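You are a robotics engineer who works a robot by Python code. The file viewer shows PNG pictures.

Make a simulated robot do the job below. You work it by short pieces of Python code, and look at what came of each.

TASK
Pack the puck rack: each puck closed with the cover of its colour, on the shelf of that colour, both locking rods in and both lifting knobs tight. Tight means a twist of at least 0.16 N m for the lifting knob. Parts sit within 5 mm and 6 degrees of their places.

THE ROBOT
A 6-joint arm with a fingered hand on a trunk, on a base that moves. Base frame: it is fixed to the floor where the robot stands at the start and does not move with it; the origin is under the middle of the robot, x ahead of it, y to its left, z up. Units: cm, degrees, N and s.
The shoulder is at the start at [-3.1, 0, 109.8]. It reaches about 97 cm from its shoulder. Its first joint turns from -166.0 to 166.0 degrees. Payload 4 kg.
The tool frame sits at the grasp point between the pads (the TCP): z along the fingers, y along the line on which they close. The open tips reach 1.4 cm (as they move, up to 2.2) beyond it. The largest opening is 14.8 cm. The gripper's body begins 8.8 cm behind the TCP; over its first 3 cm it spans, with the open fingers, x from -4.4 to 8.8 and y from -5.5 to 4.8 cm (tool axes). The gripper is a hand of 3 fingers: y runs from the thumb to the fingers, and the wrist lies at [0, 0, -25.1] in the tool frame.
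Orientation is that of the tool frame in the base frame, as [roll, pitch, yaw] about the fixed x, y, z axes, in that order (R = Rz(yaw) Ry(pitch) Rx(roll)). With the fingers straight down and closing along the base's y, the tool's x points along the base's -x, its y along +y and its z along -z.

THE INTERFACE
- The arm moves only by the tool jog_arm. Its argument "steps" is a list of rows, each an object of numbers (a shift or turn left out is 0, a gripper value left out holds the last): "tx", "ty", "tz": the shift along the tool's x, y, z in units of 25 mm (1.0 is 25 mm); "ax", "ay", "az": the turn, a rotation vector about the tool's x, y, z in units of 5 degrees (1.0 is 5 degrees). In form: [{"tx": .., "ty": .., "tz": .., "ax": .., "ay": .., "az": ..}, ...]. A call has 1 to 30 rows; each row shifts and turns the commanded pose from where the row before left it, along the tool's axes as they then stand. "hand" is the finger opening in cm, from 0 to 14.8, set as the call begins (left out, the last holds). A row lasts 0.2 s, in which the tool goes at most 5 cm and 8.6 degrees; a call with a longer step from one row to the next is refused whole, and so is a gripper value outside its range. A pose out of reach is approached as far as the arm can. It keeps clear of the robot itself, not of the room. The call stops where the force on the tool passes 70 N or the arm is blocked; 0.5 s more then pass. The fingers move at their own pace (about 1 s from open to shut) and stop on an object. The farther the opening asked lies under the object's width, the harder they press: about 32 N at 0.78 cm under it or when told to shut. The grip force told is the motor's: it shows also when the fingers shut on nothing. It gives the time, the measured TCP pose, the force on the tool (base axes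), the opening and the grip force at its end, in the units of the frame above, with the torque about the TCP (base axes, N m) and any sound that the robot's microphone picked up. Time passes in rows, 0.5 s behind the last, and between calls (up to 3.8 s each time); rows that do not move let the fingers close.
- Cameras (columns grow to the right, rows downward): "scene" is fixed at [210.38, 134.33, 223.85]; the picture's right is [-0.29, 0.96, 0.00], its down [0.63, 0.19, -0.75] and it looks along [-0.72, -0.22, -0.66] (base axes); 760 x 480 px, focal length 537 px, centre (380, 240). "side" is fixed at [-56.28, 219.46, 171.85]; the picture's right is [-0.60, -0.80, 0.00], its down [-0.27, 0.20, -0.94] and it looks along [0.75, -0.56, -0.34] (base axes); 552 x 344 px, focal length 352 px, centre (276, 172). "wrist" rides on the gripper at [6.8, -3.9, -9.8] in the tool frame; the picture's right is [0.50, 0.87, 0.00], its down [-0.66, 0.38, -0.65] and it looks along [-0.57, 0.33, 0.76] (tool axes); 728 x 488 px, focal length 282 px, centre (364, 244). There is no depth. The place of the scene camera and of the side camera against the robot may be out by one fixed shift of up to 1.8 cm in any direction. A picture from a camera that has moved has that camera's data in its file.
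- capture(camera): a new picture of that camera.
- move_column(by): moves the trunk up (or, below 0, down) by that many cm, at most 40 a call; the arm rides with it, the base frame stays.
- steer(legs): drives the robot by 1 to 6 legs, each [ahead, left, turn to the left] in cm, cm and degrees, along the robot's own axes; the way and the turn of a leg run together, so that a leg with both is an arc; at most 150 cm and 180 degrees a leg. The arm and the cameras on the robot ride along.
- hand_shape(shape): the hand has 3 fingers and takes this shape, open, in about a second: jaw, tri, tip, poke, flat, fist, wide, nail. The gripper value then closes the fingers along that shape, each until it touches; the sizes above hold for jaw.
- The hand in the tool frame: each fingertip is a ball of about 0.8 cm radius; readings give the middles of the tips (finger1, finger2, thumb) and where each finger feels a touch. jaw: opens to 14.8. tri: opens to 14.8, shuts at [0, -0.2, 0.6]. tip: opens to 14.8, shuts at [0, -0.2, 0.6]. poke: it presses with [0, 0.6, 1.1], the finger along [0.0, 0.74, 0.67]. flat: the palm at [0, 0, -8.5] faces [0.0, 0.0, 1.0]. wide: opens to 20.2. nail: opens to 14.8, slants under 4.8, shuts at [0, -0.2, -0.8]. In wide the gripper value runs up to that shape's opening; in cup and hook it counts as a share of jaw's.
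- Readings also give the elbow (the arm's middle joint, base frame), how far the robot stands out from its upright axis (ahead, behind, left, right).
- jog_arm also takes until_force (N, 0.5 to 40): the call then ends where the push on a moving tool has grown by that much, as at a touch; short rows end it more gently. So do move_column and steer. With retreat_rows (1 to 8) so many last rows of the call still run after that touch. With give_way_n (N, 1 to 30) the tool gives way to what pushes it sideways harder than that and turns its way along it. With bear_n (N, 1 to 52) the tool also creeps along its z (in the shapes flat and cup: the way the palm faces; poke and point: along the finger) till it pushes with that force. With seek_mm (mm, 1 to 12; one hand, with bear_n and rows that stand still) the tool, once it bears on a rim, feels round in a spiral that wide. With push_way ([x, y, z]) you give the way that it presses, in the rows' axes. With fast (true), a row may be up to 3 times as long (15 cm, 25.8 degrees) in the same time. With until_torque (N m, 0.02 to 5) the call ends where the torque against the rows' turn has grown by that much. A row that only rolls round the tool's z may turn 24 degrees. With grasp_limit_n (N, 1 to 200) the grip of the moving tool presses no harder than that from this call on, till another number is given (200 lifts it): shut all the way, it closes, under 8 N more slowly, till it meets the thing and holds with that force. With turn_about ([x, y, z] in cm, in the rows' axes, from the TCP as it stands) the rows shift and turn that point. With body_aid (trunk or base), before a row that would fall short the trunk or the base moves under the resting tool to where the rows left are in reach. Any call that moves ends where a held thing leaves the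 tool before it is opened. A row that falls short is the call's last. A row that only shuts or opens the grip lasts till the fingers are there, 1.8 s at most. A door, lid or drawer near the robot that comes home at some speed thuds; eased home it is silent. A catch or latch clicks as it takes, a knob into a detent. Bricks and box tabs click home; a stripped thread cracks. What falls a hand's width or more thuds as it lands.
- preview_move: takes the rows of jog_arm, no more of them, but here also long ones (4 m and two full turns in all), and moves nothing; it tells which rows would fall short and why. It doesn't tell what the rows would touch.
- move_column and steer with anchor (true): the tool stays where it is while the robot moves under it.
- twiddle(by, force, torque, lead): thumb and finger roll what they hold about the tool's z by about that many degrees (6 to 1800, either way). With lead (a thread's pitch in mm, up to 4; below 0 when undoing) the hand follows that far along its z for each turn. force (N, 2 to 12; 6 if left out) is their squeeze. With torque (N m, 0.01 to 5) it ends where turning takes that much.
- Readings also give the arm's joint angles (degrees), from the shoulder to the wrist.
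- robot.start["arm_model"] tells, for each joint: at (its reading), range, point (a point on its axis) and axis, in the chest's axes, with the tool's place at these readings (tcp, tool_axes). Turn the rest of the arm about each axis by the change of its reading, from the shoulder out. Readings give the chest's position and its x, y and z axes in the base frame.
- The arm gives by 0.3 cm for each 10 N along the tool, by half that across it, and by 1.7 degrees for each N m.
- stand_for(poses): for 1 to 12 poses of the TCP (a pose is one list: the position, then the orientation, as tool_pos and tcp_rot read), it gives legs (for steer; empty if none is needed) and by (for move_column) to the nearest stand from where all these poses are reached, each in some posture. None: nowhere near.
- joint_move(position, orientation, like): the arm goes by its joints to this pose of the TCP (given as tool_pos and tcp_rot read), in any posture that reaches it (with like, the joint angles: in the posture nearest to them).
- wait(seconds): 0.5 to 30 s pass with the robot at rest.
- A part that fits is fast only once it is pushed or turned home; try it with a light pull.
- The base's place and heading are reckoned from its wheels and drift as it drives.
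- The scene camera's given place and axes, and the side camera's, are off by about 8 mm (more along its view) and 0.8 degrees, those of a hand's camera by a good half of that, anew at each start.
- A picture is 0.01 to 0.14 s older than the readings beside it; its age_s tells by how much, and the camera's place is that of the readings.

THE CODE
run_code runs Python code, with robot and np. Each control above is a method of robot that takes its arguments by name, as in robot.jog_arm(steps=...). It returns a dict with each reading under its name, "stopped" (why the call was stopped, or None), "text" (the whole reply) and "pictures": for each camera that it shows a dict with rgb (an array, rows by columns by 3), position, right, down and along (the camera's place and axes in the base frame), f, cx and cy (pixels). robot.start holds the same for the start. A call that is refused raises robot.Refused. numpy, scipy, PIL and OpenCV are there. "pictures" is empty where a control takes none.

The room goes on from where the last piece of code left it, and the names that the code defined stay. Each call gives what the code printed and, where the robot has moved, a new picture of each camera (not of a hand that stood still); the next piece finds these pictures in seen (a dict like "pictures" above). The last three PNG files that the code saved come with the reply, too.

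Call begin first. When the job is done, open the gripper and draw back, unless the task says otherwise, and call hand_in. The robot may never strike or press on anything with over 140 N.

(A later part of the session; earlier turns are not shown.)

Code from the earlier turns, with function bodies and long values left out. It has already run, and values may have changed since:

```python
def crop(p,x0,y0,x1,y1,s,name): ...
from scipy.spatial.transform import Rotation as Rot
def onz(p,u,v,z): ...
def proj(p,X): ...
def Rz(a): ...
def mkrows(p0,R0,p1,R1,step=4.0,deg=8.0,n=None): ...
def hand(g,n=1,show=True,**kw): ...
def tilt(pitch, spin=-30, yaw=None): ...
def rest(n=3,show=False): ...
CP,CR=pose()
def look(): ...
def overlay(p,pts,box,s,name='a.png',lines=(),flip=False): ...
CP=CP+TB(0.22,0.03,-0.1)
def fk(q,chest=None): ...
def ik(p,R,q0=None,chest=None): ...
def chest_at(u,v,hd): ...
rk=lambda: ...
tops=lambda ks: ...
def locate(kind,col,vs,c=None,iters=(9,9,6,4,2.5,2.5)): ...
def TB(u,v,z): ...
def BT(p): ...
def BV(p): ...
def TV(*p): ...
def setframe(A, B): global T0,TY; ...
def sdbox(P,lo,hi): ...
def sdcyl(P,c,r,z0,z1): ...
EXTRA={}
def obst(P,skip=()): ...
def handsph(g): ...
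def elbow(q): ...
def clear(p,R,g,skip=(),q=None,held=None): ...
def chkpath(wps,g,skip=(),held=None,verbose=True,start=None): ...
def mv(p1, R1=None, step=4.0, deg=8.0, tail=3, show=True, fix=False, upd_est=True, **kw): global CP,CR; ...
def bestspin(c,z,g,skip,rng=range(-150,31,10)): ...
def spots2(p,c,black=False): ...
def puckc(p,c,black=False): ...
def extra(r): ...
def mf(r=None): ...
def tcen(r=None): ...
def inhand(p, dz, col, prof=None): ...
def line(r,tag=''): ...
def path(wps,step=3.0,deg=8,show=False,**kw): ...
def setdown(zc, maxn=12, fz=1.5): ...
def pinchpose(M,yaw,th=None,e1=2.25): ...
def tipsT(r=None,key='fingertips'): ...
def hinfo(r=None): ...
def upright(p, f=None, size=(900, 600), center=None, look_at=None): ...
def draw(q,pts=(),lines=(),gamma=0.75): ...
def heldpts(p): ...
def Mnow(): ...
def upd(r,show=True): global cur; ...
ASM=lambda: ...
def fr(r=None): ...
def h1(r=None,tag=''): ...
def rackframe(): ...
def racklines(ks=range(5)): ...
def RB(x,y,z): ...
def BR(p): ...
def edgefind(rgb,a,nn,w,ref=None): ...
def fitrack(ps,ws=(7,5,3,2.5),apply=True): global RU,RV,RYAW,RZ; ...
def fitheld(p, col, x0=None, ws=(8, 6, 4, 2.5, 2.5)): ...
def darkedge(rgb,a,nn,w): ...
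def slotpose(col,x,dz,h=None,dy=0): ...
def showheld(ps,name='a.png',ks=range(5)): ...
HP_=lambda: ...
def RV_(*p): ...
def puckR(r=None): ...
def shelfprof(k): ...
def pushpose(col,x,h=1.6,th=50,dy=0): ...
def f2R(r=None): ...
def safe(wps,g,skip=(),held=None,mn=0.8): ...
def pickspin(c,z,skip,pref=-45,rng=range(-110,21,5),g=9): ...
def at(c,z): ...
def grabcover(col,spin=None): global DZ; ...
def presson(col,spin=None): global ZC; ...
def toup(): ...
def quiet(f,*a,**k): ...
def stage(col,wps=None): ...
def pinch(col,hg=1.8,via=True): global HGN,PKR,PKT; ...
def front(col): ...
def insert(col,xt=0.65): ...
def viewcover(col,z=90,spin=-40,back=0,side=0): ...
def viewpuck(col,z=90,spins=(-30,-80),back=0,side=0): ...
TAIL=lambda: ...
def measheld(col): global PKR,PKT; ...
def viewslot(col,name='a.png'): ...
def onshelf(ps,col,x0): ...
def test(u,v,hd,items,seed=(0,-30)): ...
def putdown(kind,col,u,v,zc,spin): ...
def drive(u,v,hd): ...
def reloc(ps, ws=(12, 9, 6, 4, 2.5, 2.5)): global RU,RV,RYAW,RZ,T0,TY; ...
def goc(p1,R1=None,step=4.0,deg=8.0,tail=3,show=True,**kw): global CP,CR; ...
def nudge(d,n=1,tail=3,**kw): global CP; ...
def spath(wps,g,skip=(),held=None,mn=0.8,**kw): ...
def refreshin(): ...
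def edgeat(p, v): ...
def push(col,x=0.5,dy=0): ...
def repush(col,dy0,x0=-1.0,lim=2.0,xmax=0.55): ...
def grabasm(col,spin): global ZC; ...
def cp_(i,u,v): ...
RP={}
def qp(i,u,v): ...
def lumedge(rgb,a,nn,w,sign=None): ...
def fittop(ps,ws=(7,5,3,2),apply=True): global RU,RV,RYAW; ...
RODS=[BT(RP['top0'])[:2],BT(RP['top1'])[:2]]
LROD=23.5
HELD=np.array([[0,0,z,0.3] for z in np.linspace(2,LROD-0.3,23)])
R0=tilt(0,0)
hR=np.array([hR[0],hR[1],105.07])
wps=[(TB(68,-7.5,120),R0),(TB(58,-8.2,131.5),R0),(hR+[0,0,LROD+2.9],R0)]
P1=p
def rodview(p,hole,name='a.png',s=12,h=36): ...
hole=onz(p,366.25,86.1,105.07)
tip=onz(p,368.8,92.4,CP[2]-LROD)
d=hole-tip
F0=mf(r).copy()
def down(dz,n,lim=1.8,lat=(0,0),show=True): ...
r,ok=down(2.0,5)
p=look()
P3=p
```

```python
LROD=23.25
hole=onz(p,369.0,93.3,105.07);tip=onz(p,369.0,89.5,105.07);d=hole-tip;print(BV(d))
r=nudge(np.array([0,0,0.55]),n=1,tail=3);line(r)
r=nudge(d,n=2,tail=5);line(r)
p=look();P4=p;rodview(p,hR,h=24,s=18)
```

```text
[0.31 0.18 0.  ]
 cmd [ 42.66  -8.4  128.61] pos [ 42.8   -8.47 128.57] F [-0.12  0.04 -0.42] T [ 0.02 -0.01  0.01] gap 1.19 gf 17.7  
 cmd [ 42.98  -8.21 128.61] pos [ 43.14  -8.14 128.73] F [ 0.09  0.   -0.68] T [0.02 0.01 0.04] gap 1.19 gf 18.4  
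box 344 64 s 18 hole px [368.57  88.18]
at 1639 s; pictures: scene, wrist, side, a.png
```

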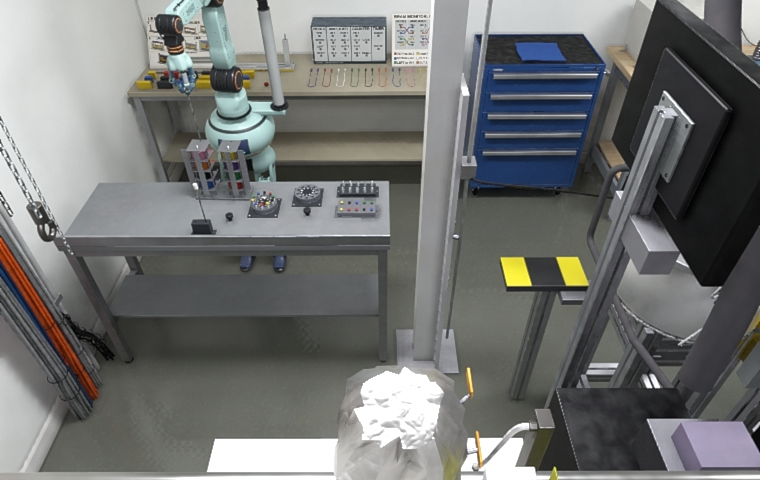

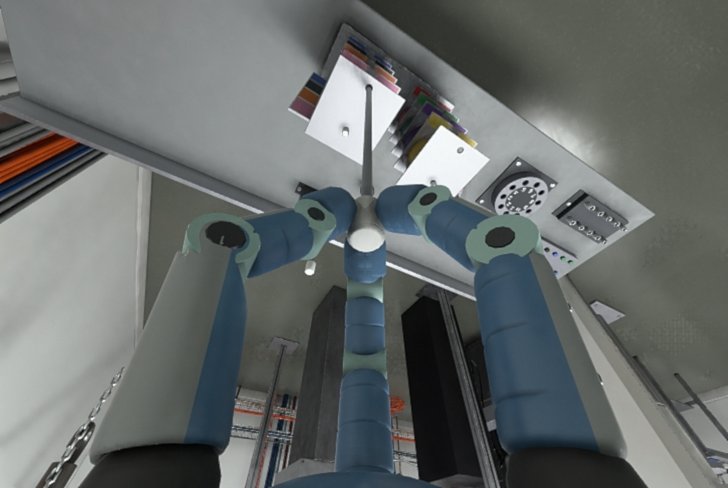

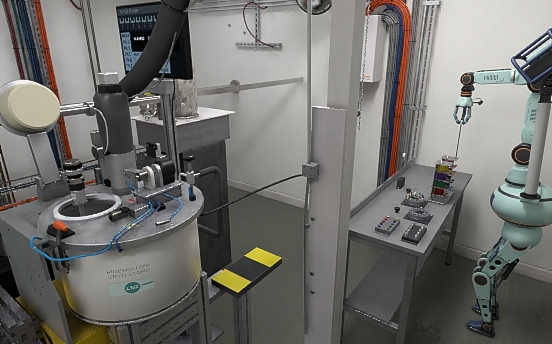

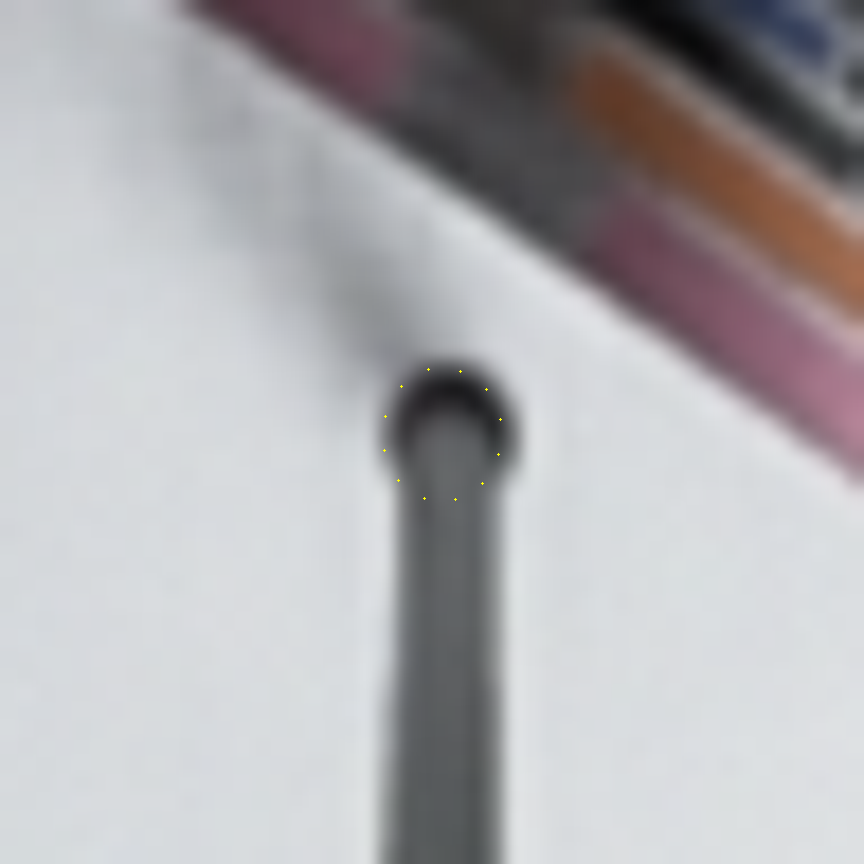

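```python
r,ok=down(1.8,6)
p=look();P5=p;rodview(p,hR,h=24,s=18)
```

```text
z 128.31 pos [ 43.06  -8.03 128.24] dF [ 0.1 -0.1  0.4] gap 1.19  
z 128.01 pos [ 43.03  -8.14 128.05] dF [-0.   0.   0.2] gap 1.19  
z 127.71 pos [ 42.97  -8.06 127.65] dF [ 0.1 -0.1  0.1] gap 1.19  
z 127.41 pos [ 43.03  -8.35 127.37] dF [-0.1  0.1  0.3] gap 1.19  
z 127.11 pos [ 43.09  -8.18 127.11] dF [-0.2 -0.   0.1] gap 1.19  
z 126.81 pos [ 43.14  -8.26 126.79] dF [0.1 0.  0.3] gap 1.19  
box 345 68 s 18 hole px [369.76  92.81]
at 1648 s; pictures: scene, wrist, side, a.png
```

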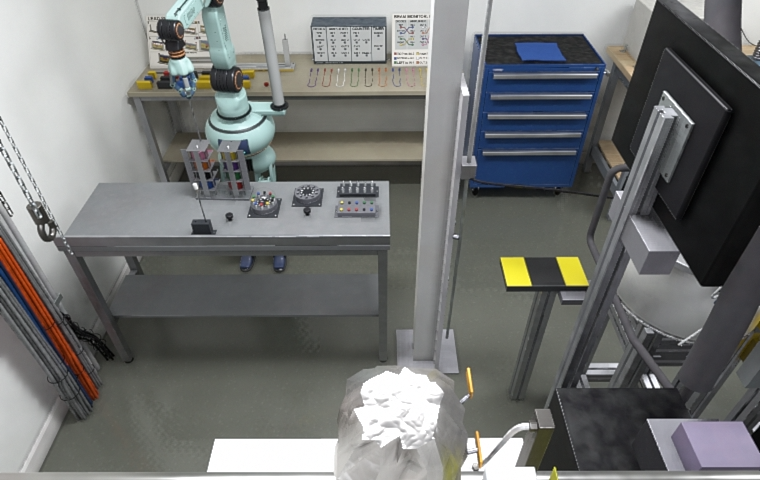

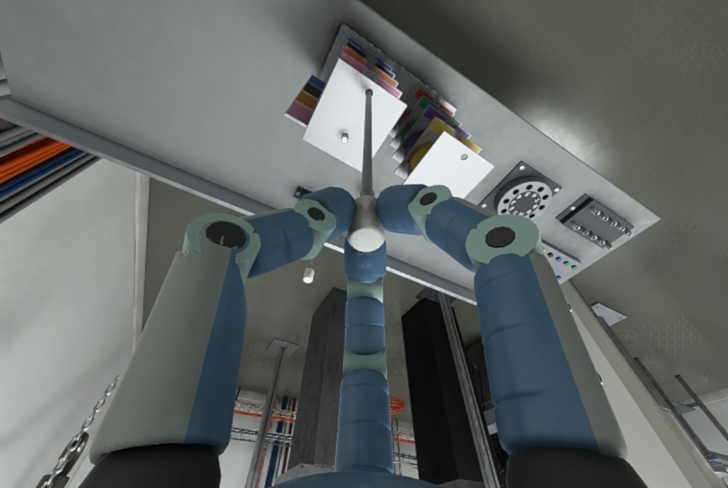

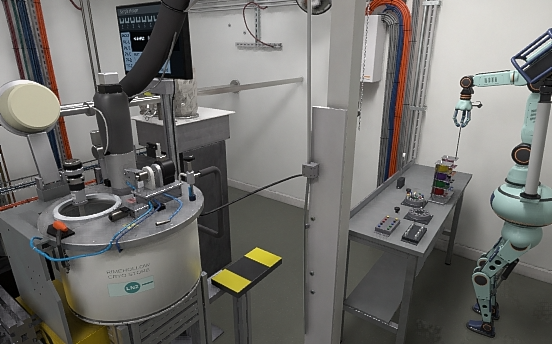

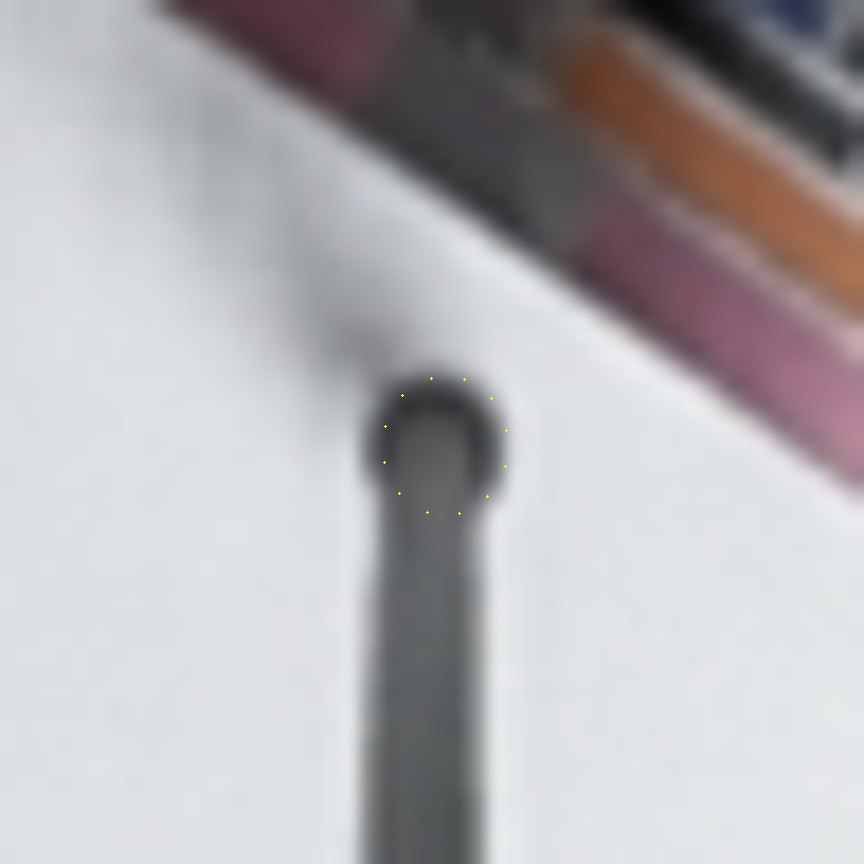

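```python
PS=[];TCS=[]
for i in range(5):
    r=rest();PS.append(r['tool_pos']);TCS.append(tcen(r))
pm=np.mean(PS,0);tc=np.mean(TCS,0);print(BT(pm),tc)
hole=np.mean([onz(P1,366.25,86.1,105.07),onz(P3,369.0,93.3,105.07),onz(P4,344+450/18,64+435/18,105.07),onz(P5,345+436/18,68+440/18,105.07)],0);print(BT(hole))
hc=pm+CR@np.array([tc[0],tc[1],0.5]);dr=hole-hc;dr/=np.linalg.norm(dr);print(BV(dr)*22)
ax=np.cross(dr,[0,0,-1.]);Q=Rot.from_rotvec(ax).as_matrix();print(np.degrees(BV(ax)))
pn=hole+Q@(CP-hole);print(BT(pn))
r=goc(pn,Q@CR,0.2,0.4,4,False);line(r);print(BT(CP))
r,ok=down(2.8,4)
if ok: r,ok=down(1.6,5)
p=look();rodview(p,hR,h=24,s=18)
```

```text
[ 43.14  -8.25 126.79] [ 0.14 -0.04  0.78]
[ 42.51  -8.17 105.07]
[ -0.52   0.12 -21.99]
[-0.32 -1.34  0.  ]
[ 42.47  -8.09 126.81]
 cmd [ 42.47  -8.09 126.81] pos [ 42.67  -8.11 126.74] F [-0.02  0.11 -0.61] T [-0.01 -0.01  0.02] gap 1.19 gf 18.1  
[ 42.47  -8.09 126.81]
z 126.11 pos [ 42.51  -8.15 125.97] dF [-0.   0.2  0.2] gap 1.19  
z 125.41 pos [ 42.68  -8.25 125.38] dF [-0.3  0.   0.4] gap 1.19  
z 124.71 pos [ 42.64  -8.36 124.68] dF [-0.1  0.5  0.2] gap 1.22  
z 124.01 pos [ 42.54  -8.29 123.82] dF [-0.2 -0.   0.1] gap 1.22  
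z 123.69 pos [ 42.58  -8.26 123.66] dF [-0.1  0.2  0.2] gap 1.22  
z 123.37 pos [ 42.63  -8.19 123.21] dF [ 0.1 -0.   0.2] gap 1.24  
z 123.05 pos [ 42.67  -8.29 122.89] dF [ 0.1  0.1 -0. ] gap 1.24  
z 122.73 pos [ 42.69  -8.14 122.63] dF [0.  0.2 0.3] gap 1.24  
z 122.41 pos [ 42.5   -8.22 122.42] dF [-0.2  0.2  0.7] gap 1.24  
box 346 84 s 18 hole px [370.01 108.54]
at 1669 s; pictures: scene, wrist, side, a.png
```

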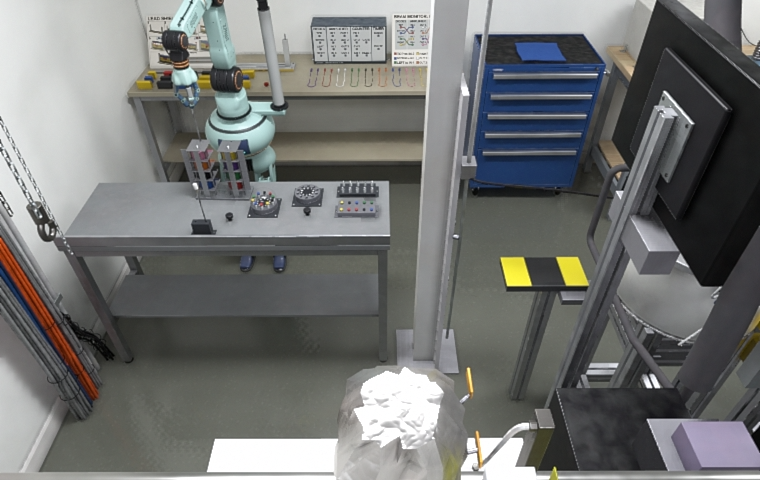

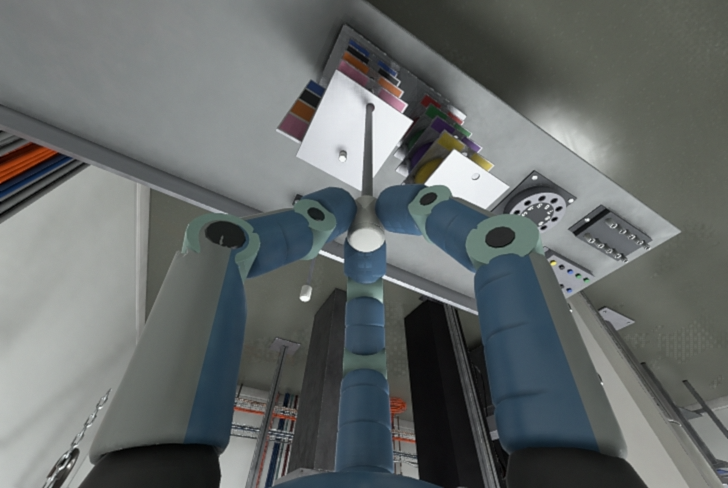

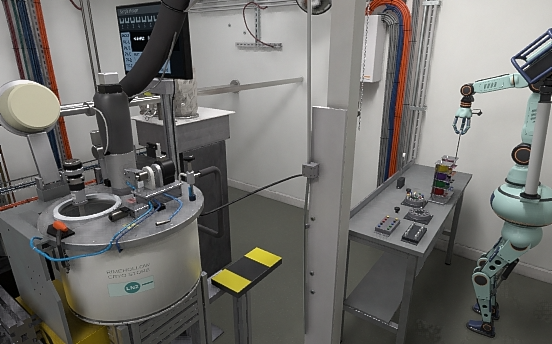

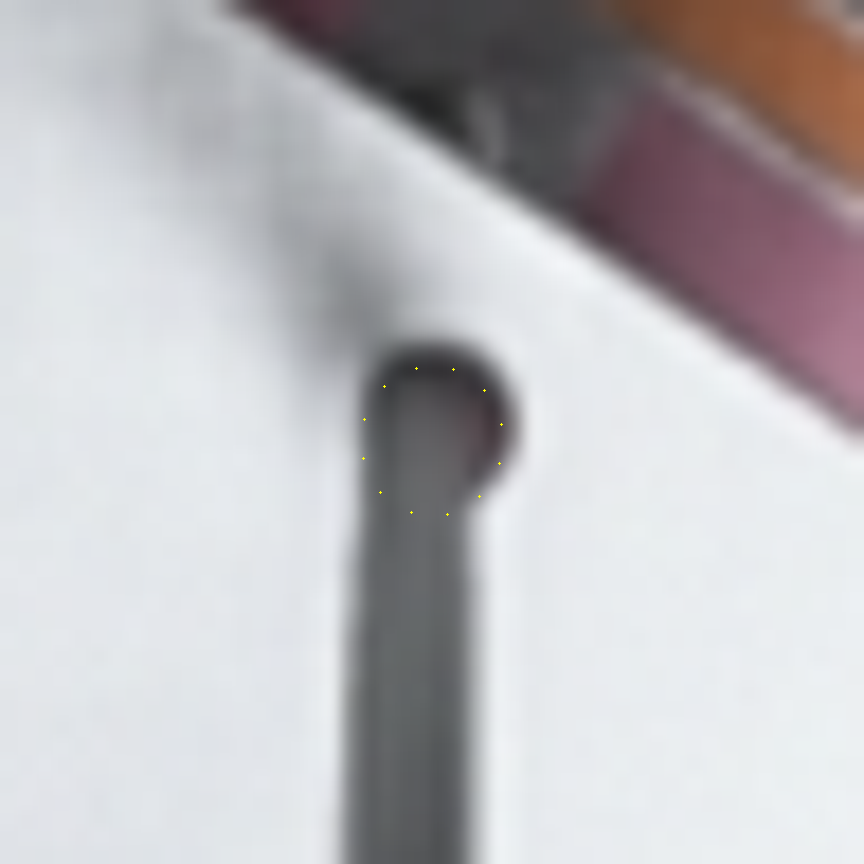

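```python
def TVv(u,v,z): return TB(u,v,z)-TB(0,0,0)
r=nudge(TVv(-0.04,0.08,0),n=1,tail=3)
def through(zs):
    for zc in zs:   # zc: TCP height at which the tip meets a shelf top
        r,ok=down(CP[2]-(zc+0.5),3,show=False)
        if not ok: line(r);return r,False
        r,ok=down(1.2,3)
        if not ok: return r,False
    return r,True
r,ok=through([95.05+LROD,90.04+LROD,85.03+LROD])
line(r)
p=look();rodview(p,hR,h=40,s=10)
```

```text
z 118.4 pos [ 42.6   -8.02 118.16] dF [-0.1 -0.2  0.1] gap 1.26  
z 118.0 pos [ 42.53  -8.08 118.03] dF [0.  0.1 0.4] gap 1.26  
z 117.6 pos [ 42.51  -7.99 117.49] dF [-0.3 -0.3  0.4] gap 1.26  
z 113.39 pos [ 42.48  -8.12 113.23] dF [ 0.  -0.2  0.3] gap 1.13  
z 112.99 pos [ 42.58  -8.07 112.87] dF [-0.1  0.2  0.1] gap 1.13  
z 112.59 pos [ 42.59  -8.12 112.51] dF [ 0.1 -0.2  0.4] gap 1.13  
z 108.38 pos [ 42.5   -8.05 108.37] dF [-0.1  0.2  0.4] gap 1.26  
z 107.98 pos [ 42.72  -8.11 107.82] dF [-0.2  0.1  0.3] gap 1.25  
z 107.58 pos [ 42.49  -8.08 107.48] dF [-0.2 -0.1  0.4] gap 1.22  
 cmd [ 42.43  -8.01 107.58] pos [ 42.49  -8.08 107.48] F [-0.16 -0.19 -0.4 ] T [ 0.01 -0.02  0.01] gap 1.22 gf 14.0  
box 326 160 s 10 hole px [366.21 200.36]
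at 1698 s; pictures: scene, wrist, side, a.png
```

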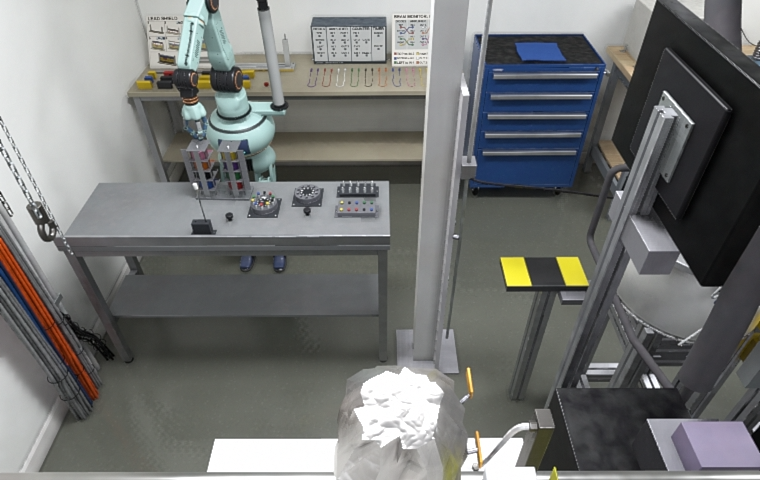

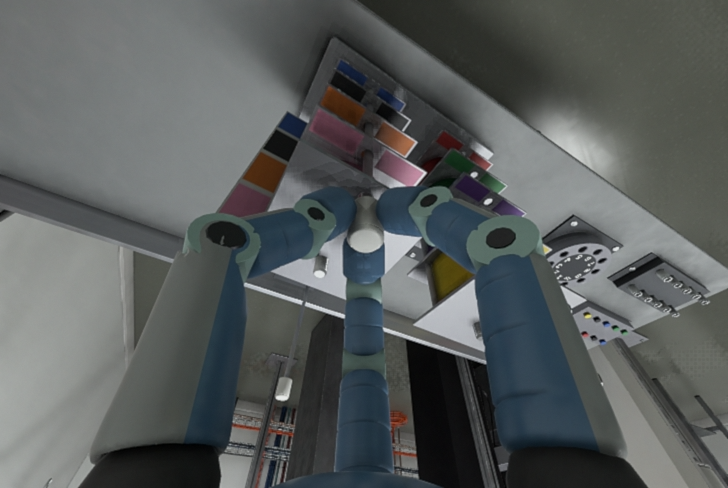

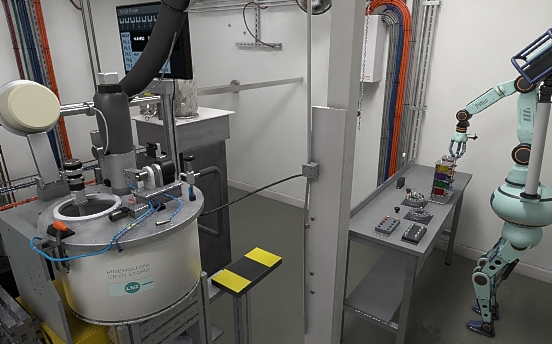

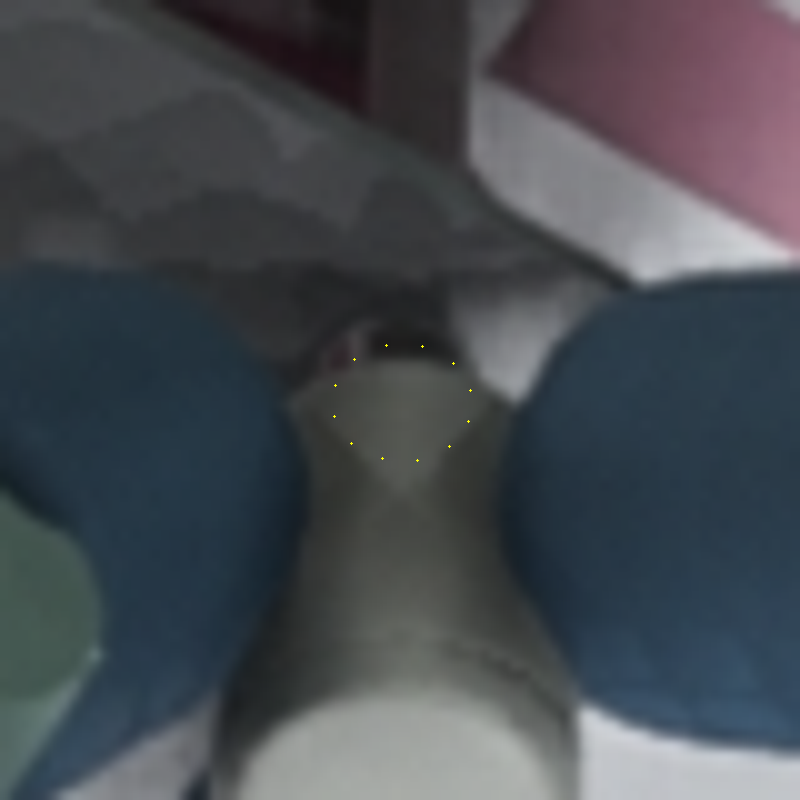

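```python
r,ok=down(1.4,7,lim=1.5)
line(r);print(r['touch'],r['fingertips'])
```

```text
z 107.38 pos [ 42.59  -8.   107.46] dF [-0.1  0.   0.5] gap 1.23  
z 107.18 pos [ 42.61  -7.94 107.21] dF [-0.1 -0.1  0.3] gap 1.23  
z 106.98 pos [ 42.57  -8.17 106.97] dF [-0.1  0.2  0.2] gap 1.23  
z 106.78 pos [ 42.4   -8.1  106.83] dF [0.  0.2 0.4] gap 1.23  
z 106.58 pos [ 42.49  -8.02 106.54] dF [1.2 0.2 1. ] gap 1.22  
z 106.38 pos [ 42.5   -8.02 106.5 ] dF [ 0.7 -0.2  5.6] gap 1.26  
CONTACT
 cmd [ 42.43  -8.01 106.38] pos [ 42.5   -8.02 106.5 ] F [ 0.75 -0.24  4.82] T [-0.03  0.01 -0.01] gap 1.26 gf 17.8  
[[0.78, 0.44, 0.45], [-0.6, 0.43, 0.45], [-0.08, -0.8, 0.51]] [[1.15, 0.67, 0.48], [-0.92, 0.58, 0.54], [-0.04, -1.35, 0.49]]
at 1707 s; pictures: scene, wrist, side
```

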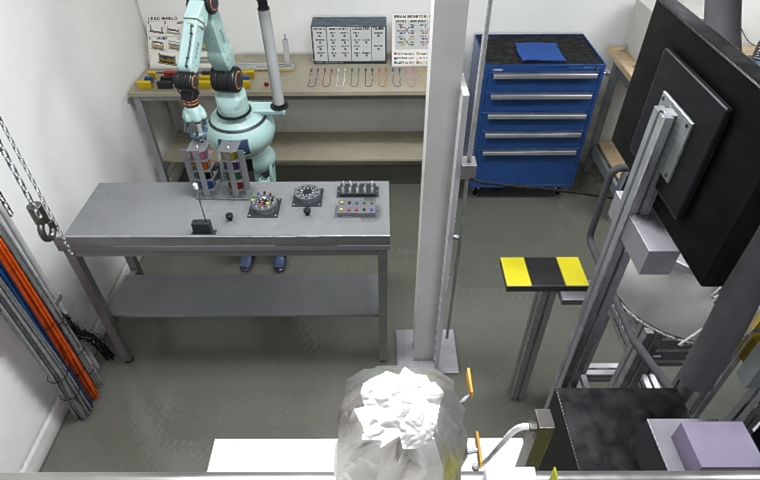

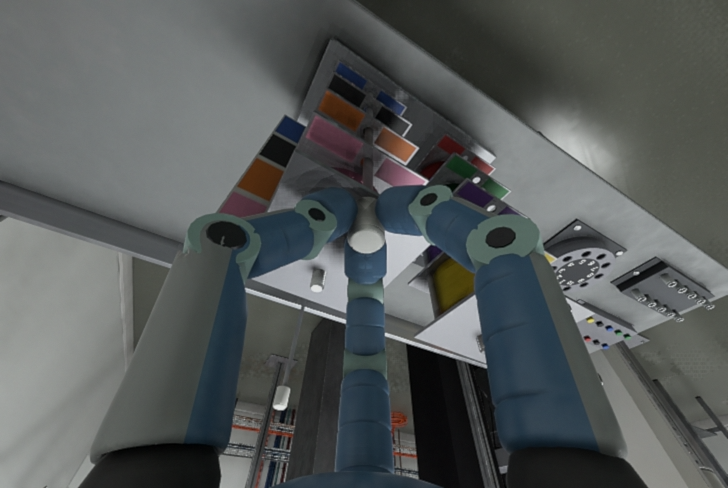

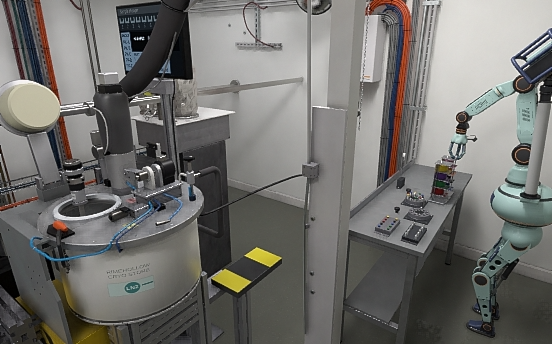

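```python
r=nudge(np.array([0,0,0.35]),n=1,tail=3);line(r)
r=hand(3.2,n=3)
r=nudge(np.array([0,0,5.0]),n=4,tail=3);line(r)
p=look();Q1=p
c=proj(p,hole);print(c)
overlay(p,[hole+0.8*np.array([np.cos(a),np.sin(a),0]) for a in np.linspace(0,6.28,16)],(296,60,436,200),6,'a.png')
```

```text
cmd [ 42.43  -8.01 106.73] pos [ 42.4   -8.06 106.62] F [ 2.1  -0.12 -0.93] T [ 0.01 -0.01  0.01] gap 1.24 gf 18.3  
gap 3.25 gf 0.0 tips [[1.97, 1.25, 0.49], [-2.13, 1.26, 0.61], [0.04, -2.39, 0.57]] F [0.6, -0.3, -0.2] {} None
 cmd [ 42.43  -8.01 111.73] pos [ 42.54  -8.13 111.52] F [-0.02  0.08  0.36] T [ 0.02 -0.02  0.01] gap 3.25 gf 0.1  
[367.54 163.75]
at 1711 s; pictures: scene, wrist, side, a.png
```

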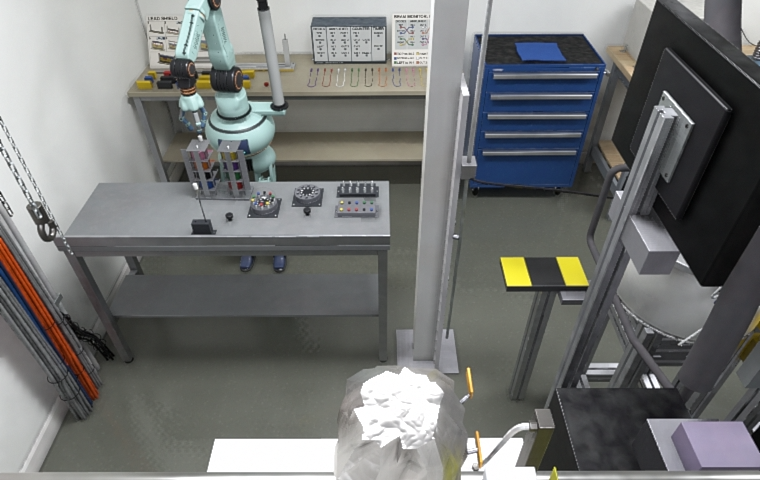

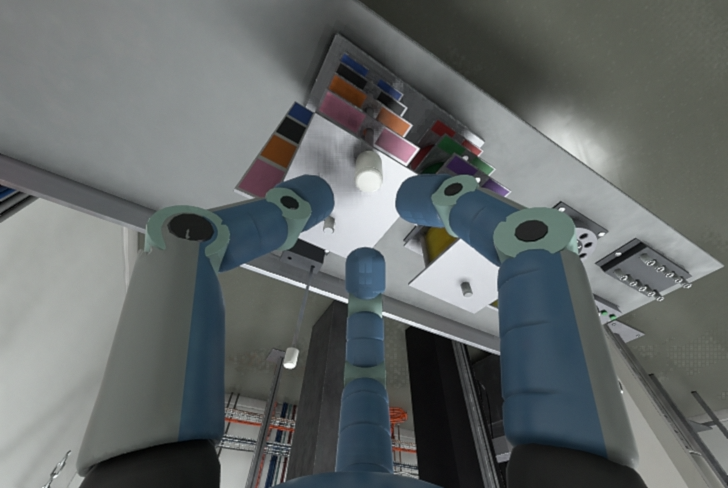

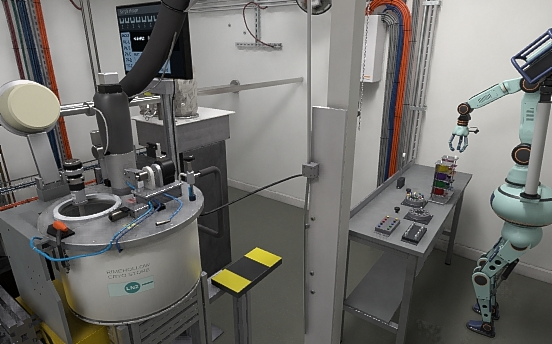

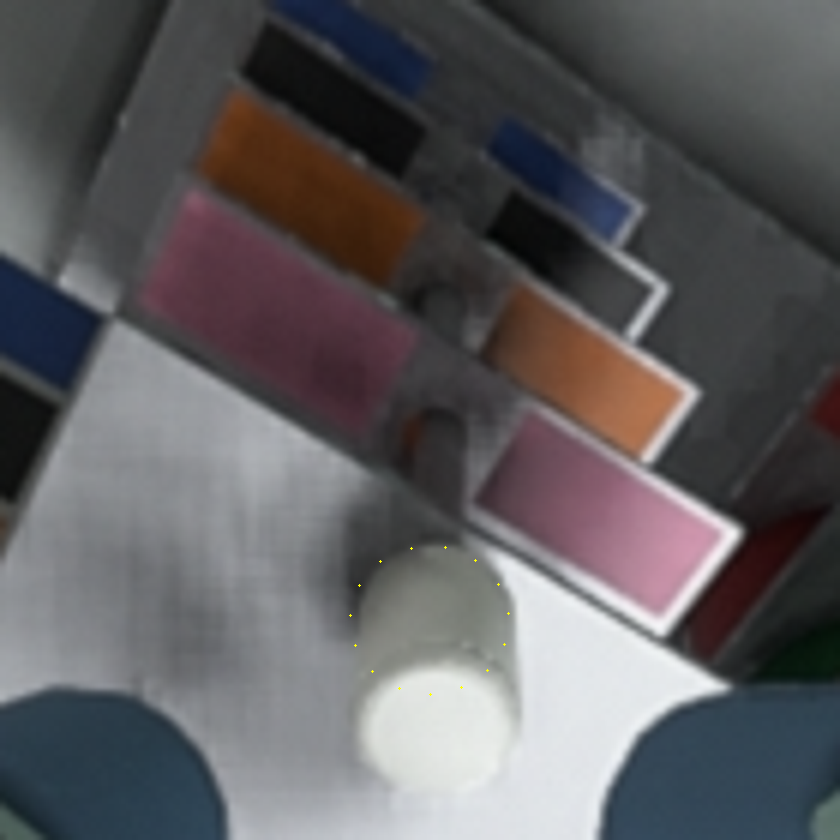

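```python
EXTRA['rodR']=(np.array([42.51,-8.17]),0.8,105,107.3)
R0=tilt(0,0)
g1=0.75*BT(RP['h1'])+0.25*BT(RP['top1']);print(g1)
wps=[(TB(44,-8,114),R0),(TB(60,-4,114),R0),(TB(g1[0],g1[1],109),R0)]
r=spath(wps,3.6,hand=3.6)
r=mv(wps[-1][0],R0,fix=True)
p=look();Q2=p
ring=lambda c,r_,n=16:[c+r_*np.array([np.cos(a),np.sin(a),0]) for a in np.linspace(0,2*np.pi,n,endpoint=False)]
overlay(p,ring(RP['top1'],0.8)+ring(RP['h1'],0.35),(296,70,436,210),6,'a.png')
```

```text
Traceback (most recent call last):
  File "code107", line 2, in <module>
    R0=tilt(0,0)
  File "code6", line 9, in tilt
    return Rz(y)@Ry(-pitch)@down(spin)
                            ~~~~^^^^^^
TypeError: down() missing 1 required positional argument: 'n'
at 1711 s; pictures: none, as the robot has not moved
```

```python
sink=down
def down(spin): return Rz(spin)@np.diag([-1.,1,-1])
print(np.abs(tilt(0,0)-R0).max())
def through(zs):
    for zc in zs:
        r,ok=sink(CP[2]-(zc+0.5),3,show=False)
        if not ok: line(r);return r,False
        r,ok=sink(1.2,3)
        if not ok: return r,False
    return r,True
import types,dis
mine={'hole','tip','d','P1','P2','P3','P4','P5','F0','s','sd','p','x','Q','PS','TCS','pm','tc','hc','dr','ax','pn','R0','HELD','PA','SA','o','c','f','L','X','Q1','hR','LROD','wps','ok','r','i','sink','through','TVv','rodview'}
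def gl(co):
    S={i.argval for i in dis.get_instructions(co) if i.opname=='LOAD_GLOBAL'}
    for k in co.co_consts:
        if isinstance(k,types.CodeType): S|=gl(k)
    return S
for n_,f_ in list(globals().items()):
    if isinstance(f_,types.FunctionType) and f_.__globals__ is globals():
        u_=gl(f_.__code__)&mine
        if u_: print(n_,u_)
print([n for n in ('ring','ringp','g1','Q2') if n in globals()])
```

```text
1.2246467991473532e-16
presson {'HELD'}
stage {'HELD'}
qp {'Q'}
through {'sink'}
sink {'F0'}
[]
at 1711 s; pictures: none, as the robot has not moved
```

```python
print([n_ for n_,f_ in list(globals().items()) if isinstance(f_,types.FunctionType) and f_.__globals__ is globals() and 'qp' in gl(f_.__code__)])
R0=tilt(0,0)
g1=0.75*BT(RP['h1'])+0.25*BT(RP['top1']);print(g1)
wps=[(TB(44,-8,114),R0),(TB(60,-4,114),R0),(TB(g1[0],g1[1],109),R0)]
r=spath(wps,3.6,hand=3.6)
r=mv(wps[-1][0],R0,fix=True)
p=look();Q2=p
ring_=lambda c,r_,n=16:[c+r_*np.array([np.cos(a),np.sin(a),0]) for a in np.linspace(0,2*np.pi,n,endpoint=False)]
overlay(p,ring_(RP['top1'],0.8)+ring_(RP['h1'],0.35),(296,70,436,210),6,'a.png')
```

```text
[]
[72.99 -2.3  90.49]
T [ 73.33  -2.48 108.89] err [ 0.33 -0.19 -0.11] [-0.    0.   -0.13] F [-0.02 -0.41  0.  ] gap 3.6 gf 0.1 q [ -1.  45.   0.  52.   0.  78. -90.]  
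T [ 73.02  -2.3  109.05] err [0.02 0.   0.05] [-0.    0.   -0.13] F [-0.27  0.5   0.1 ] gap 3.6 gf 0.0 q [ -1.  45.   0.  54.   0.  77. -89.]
at 1716 s; pictures: scene, wrist, side, a.png
```

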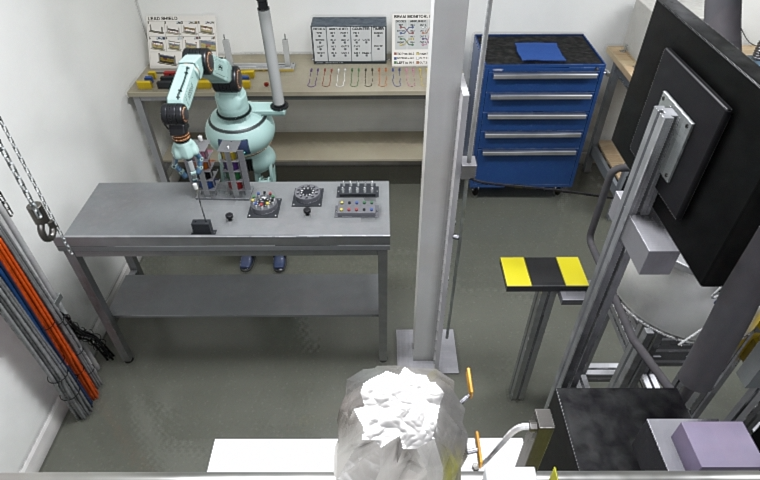

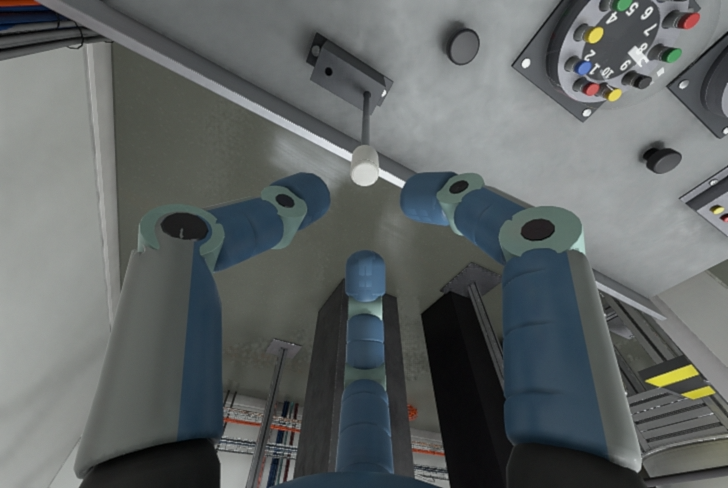

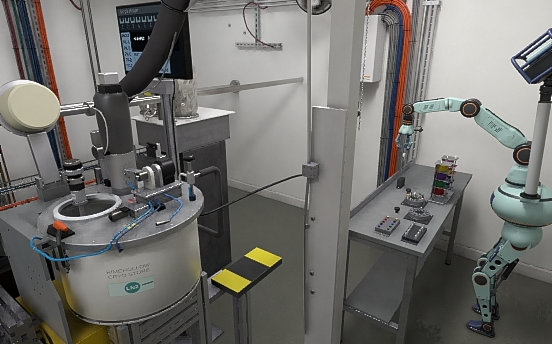

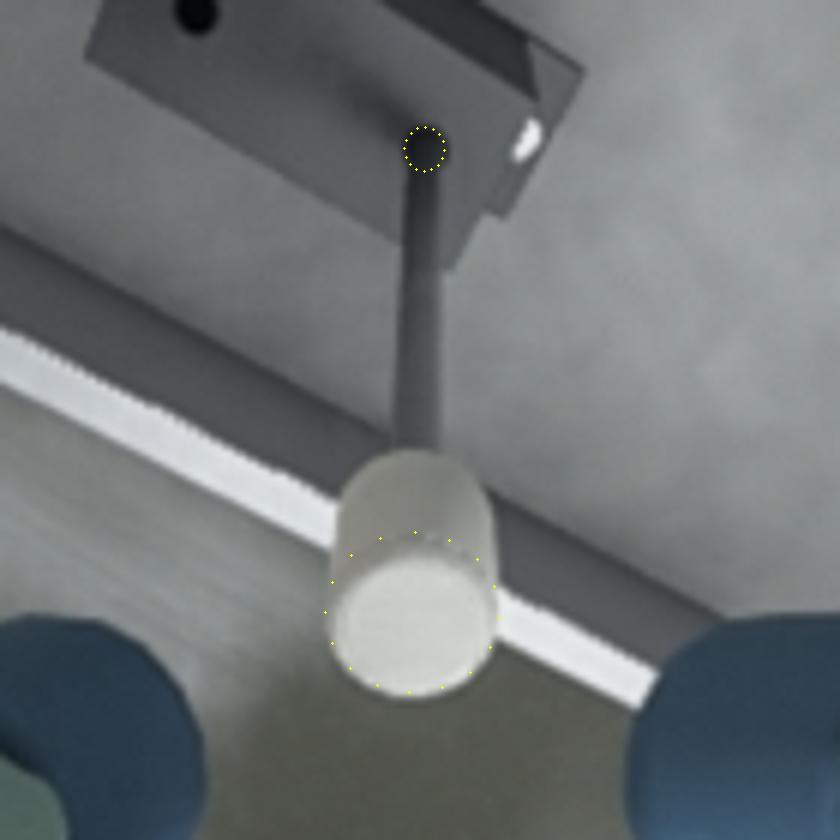

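```python
r=mv(TB(g1[0],g1[1],104.0),R0,step=1.5,fix=True)
r=hand(0.3,n=4,grasp_limit_n=18)
r=rest(4);line(r);print(tcen(r))
```

```text
T [ 73.05  -2.22 104.05] err [0.06 0.07 0.05] [-0.    0.   -0.13] F [0.31 0.33 0.4 ] gap 3.6 gf 0.1 q [ -1.  47.   0.  58.   0.  71. -89.]  
gap 1.34 gf 12.7 tips [[1.27, 0.76, 0.53], [-0.86, 0.38, 0.44], [-0.05, -1.26, 0.51]] F [-0.2, 0.0, -0.6] {'touch': [[1.0, 0.47, 0.6], [-0.41, 0.35, 0.46], [0.27, -0.63, 0.45]]} None
 cmd [ 73.03  -2.25 104.03] pos [ 73.06  -2.23 104.03] F [0.17 0.04 0.19] T [ 0.01 -0.    0.01] gap 1.33 gf 12.3  
[0.3  0.12 0.76]
at 1722 s; pictures: scene, wrist, side
```

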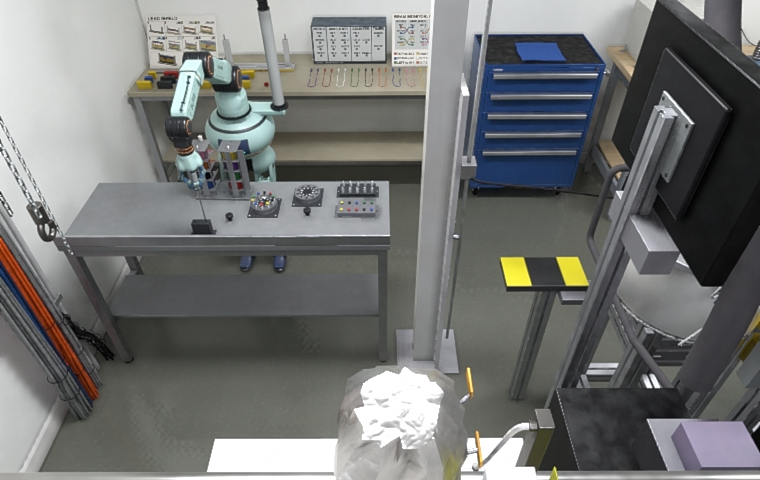

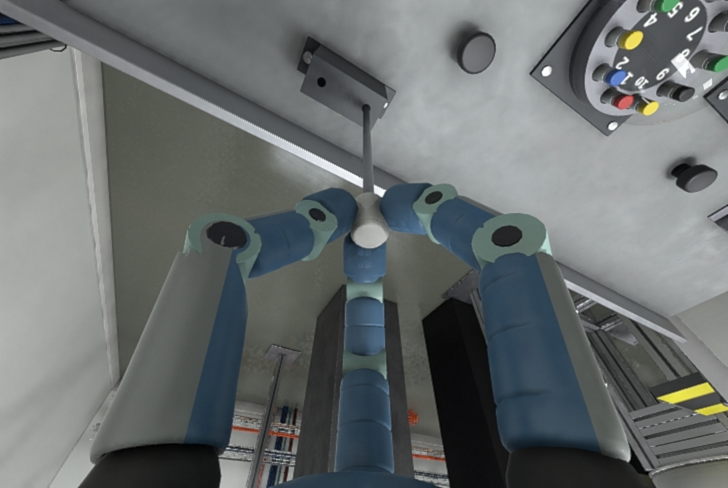

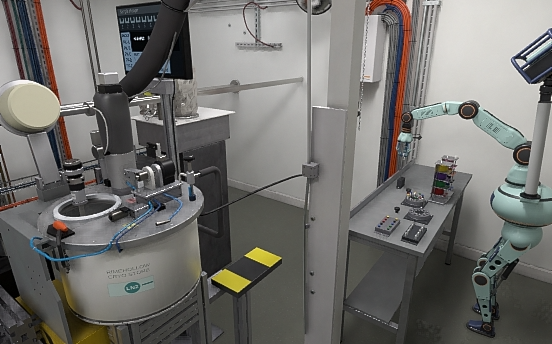

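```python
for i in range(5):
    r=nudge(np.array([0,0,[0.6,1.4,2,3,3][i]]),n=3,tail=3);line(r)
    if np.linalg.norm(mf(r))>4 or len(r.get('touch',[]))<3: break
print(tcen(r))
p=look();crop(p,326,50,406,130,10,'a.png')
```

```text
cmd [ 73.03  -2.25 104.63] pos [ 73.05  -2.23 104.6 ] F [-0.06 -0.25 -0.71] T [-0.   -0.01  0.  ] gap 1.33 gf 12.4  
 cmd [ 73.03  -2.25 106.03] pos [ 73.06  -2.32 106.05] F [ 0.17  0.13 -0.29] T [0.01 0.02 0.  ] gap 1.33 gf 12.5  
 cmd [ 73.03  -2.25 108.03] pos [ 73.09  -2.08 107.85] F [ 0.16  0.1  -0.75] T [-0.03  0.03 -0.01] gap 1.37 gf 16.4  
 cmd [ 73.03  -2.25 111.03] pos [ 73.02  -2.28 110.91] F [-0.17 -0.2  -0.43] T [-0.01 -0.02  0.  ] gap 1.37 gf 17.4  
 cmd [ 73.03  -2.25 114.03] pos [ 72.9   -2.13 114.11] F [-0.14 -0.03 -0.47] T [-0.02 -0.06  0.01] gap 1.38 gf 18.5  
[ 0.35 -0.    0.72]
at 1730 s; pictures: scene, wrist, side, a.png
```

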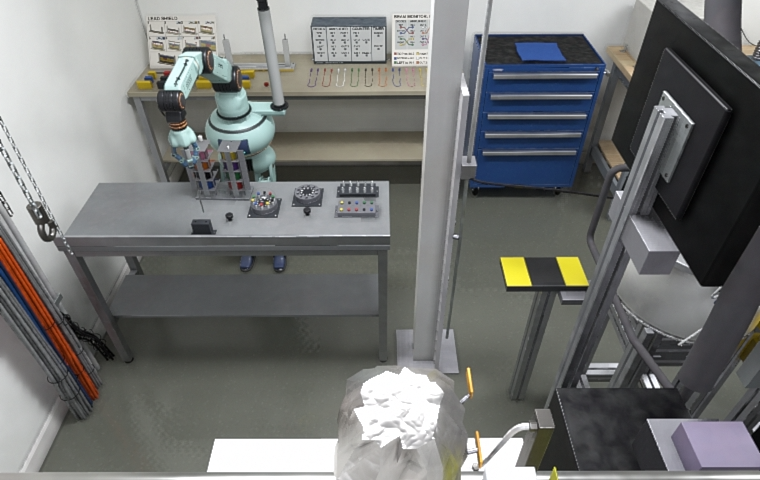

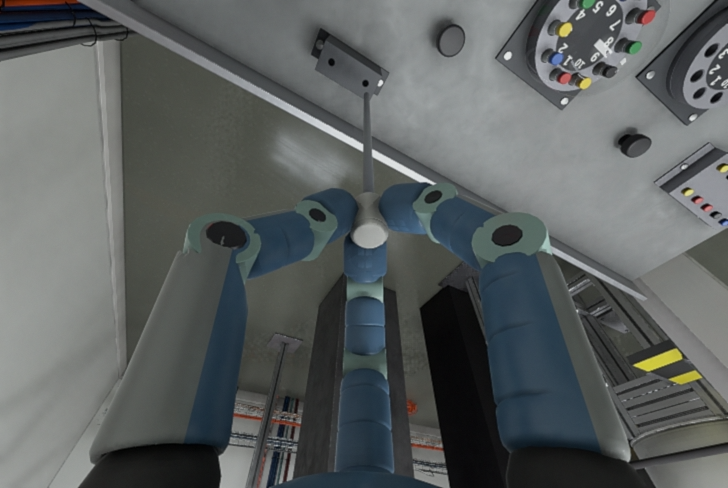

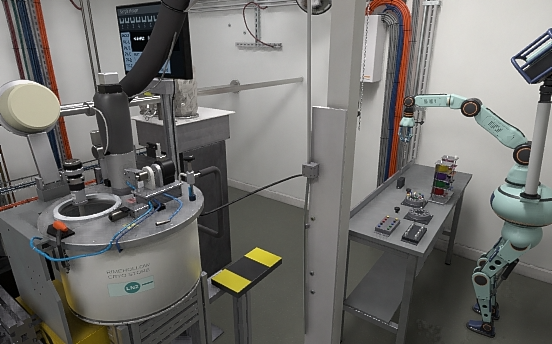

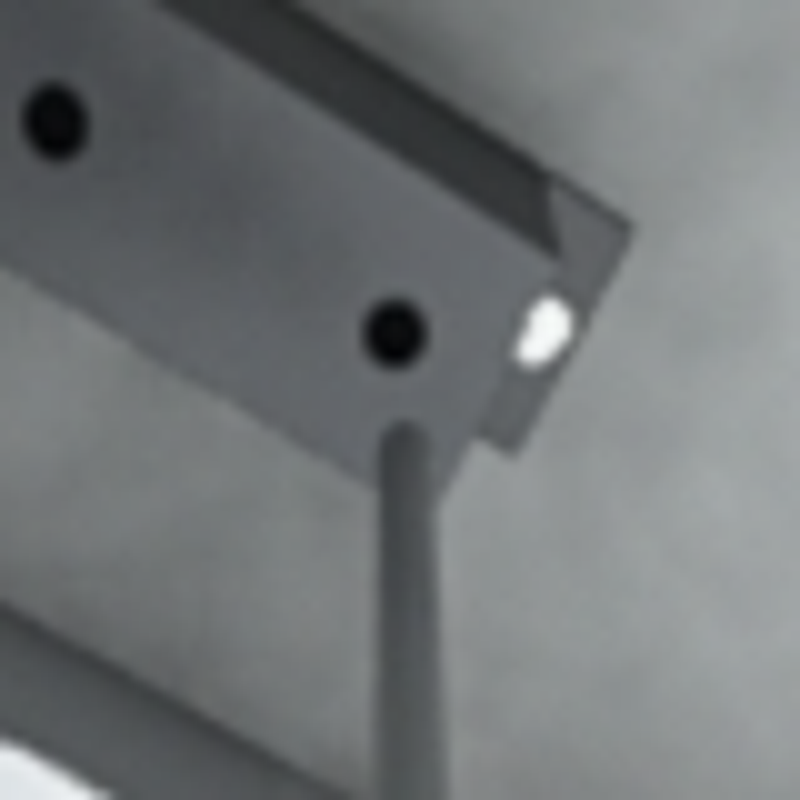

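```python
RODS[1]=np.array([150.,-65.])
hL=RB(0,6.5,0);hL=np.array([hL[0],hL[1],105.07]);print(BT(hL))
wps=[(TB(68,-1,120),R0),(TB(58,3,131.5),R0),(hL+[0,0,LROD+3.0],R0)]
o=chkpath(wps,1.2,held=HELD)
o2=chkpath([(hL+[0,0,z],R0) for z in (20,15,10,5,1.5)],1.2,start=(wps[-1][0],R0,o[-1][2]))
rows=[];p0=CP
for p1 in [w[0] for w in wps]+[hL+[0,0,1.4]]:
    rows+=mkrows(p0,R0,p1,R0,4,8);p0=p1
print(len(rows),robot.preview_move(steps=rows)['text'])
```

```text
[ 42.81   4.82 105.07]
  wp [ 68.  -1. 120.] clear (5.52, 'holder', 84) ikerr 0.0 dq 3 q [ -2.  33.   0.  57.  -0.  86. -88.]
  wp [ 58.    3.  131.5] clear (7.46, 'rack', 84) ikerr 0.0 dq 2 q [ -7.  16.   0.  65.  -1.  94. -83.]
  wp [ 42.81   4.82 131.32] clear (1.73, 'rack', 84) ikerr 0.0 dq 5 q [-14.  -8.   0.  96.  -1.  88. -77.]
  wp [ 42.81   4.82 125.07] clear (17.82, 'rack', 15) ikerr 0.0 dq 3 q [-14.  -8.   0. 106.  -1.  77. -77.]
  wp [ 42.81   4.82 120.07] clear (12.95, 'rack', 15) ikerr 0.0 dq 3 q [-13.  -6.   0. 113.  -1.  69. -77.]
  wp [ 42.81   4.82 115.07] clear (8.23, 'rack', 15) ikerr 0.0 dq 3 q [-13.  -4.   0. 119.  -1.  61. -77.]
  wp [ 42.81   4.82 110.07] clear (3.58, 'shelf', 15) ikerr 0.0 dq 3 q [-13.  -0.   0. 124.  -1.  52. -77.]
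  wp [ 42.81   4.82 106.57] clear (0.08, 'shelf', 15) ikerr 0.0 dq 3 q [-13.   3.   0. 127.  -1.  46. -77.]
17 every row is in reach
fingertips at the last pose, as now bent (base frame): [[38.7, 17.5, 105.8], [40.8, 17.9, 105.9], [40.5, 16.0, 105.8]]
at 1730 s; pictures: scene, wrist, side
```

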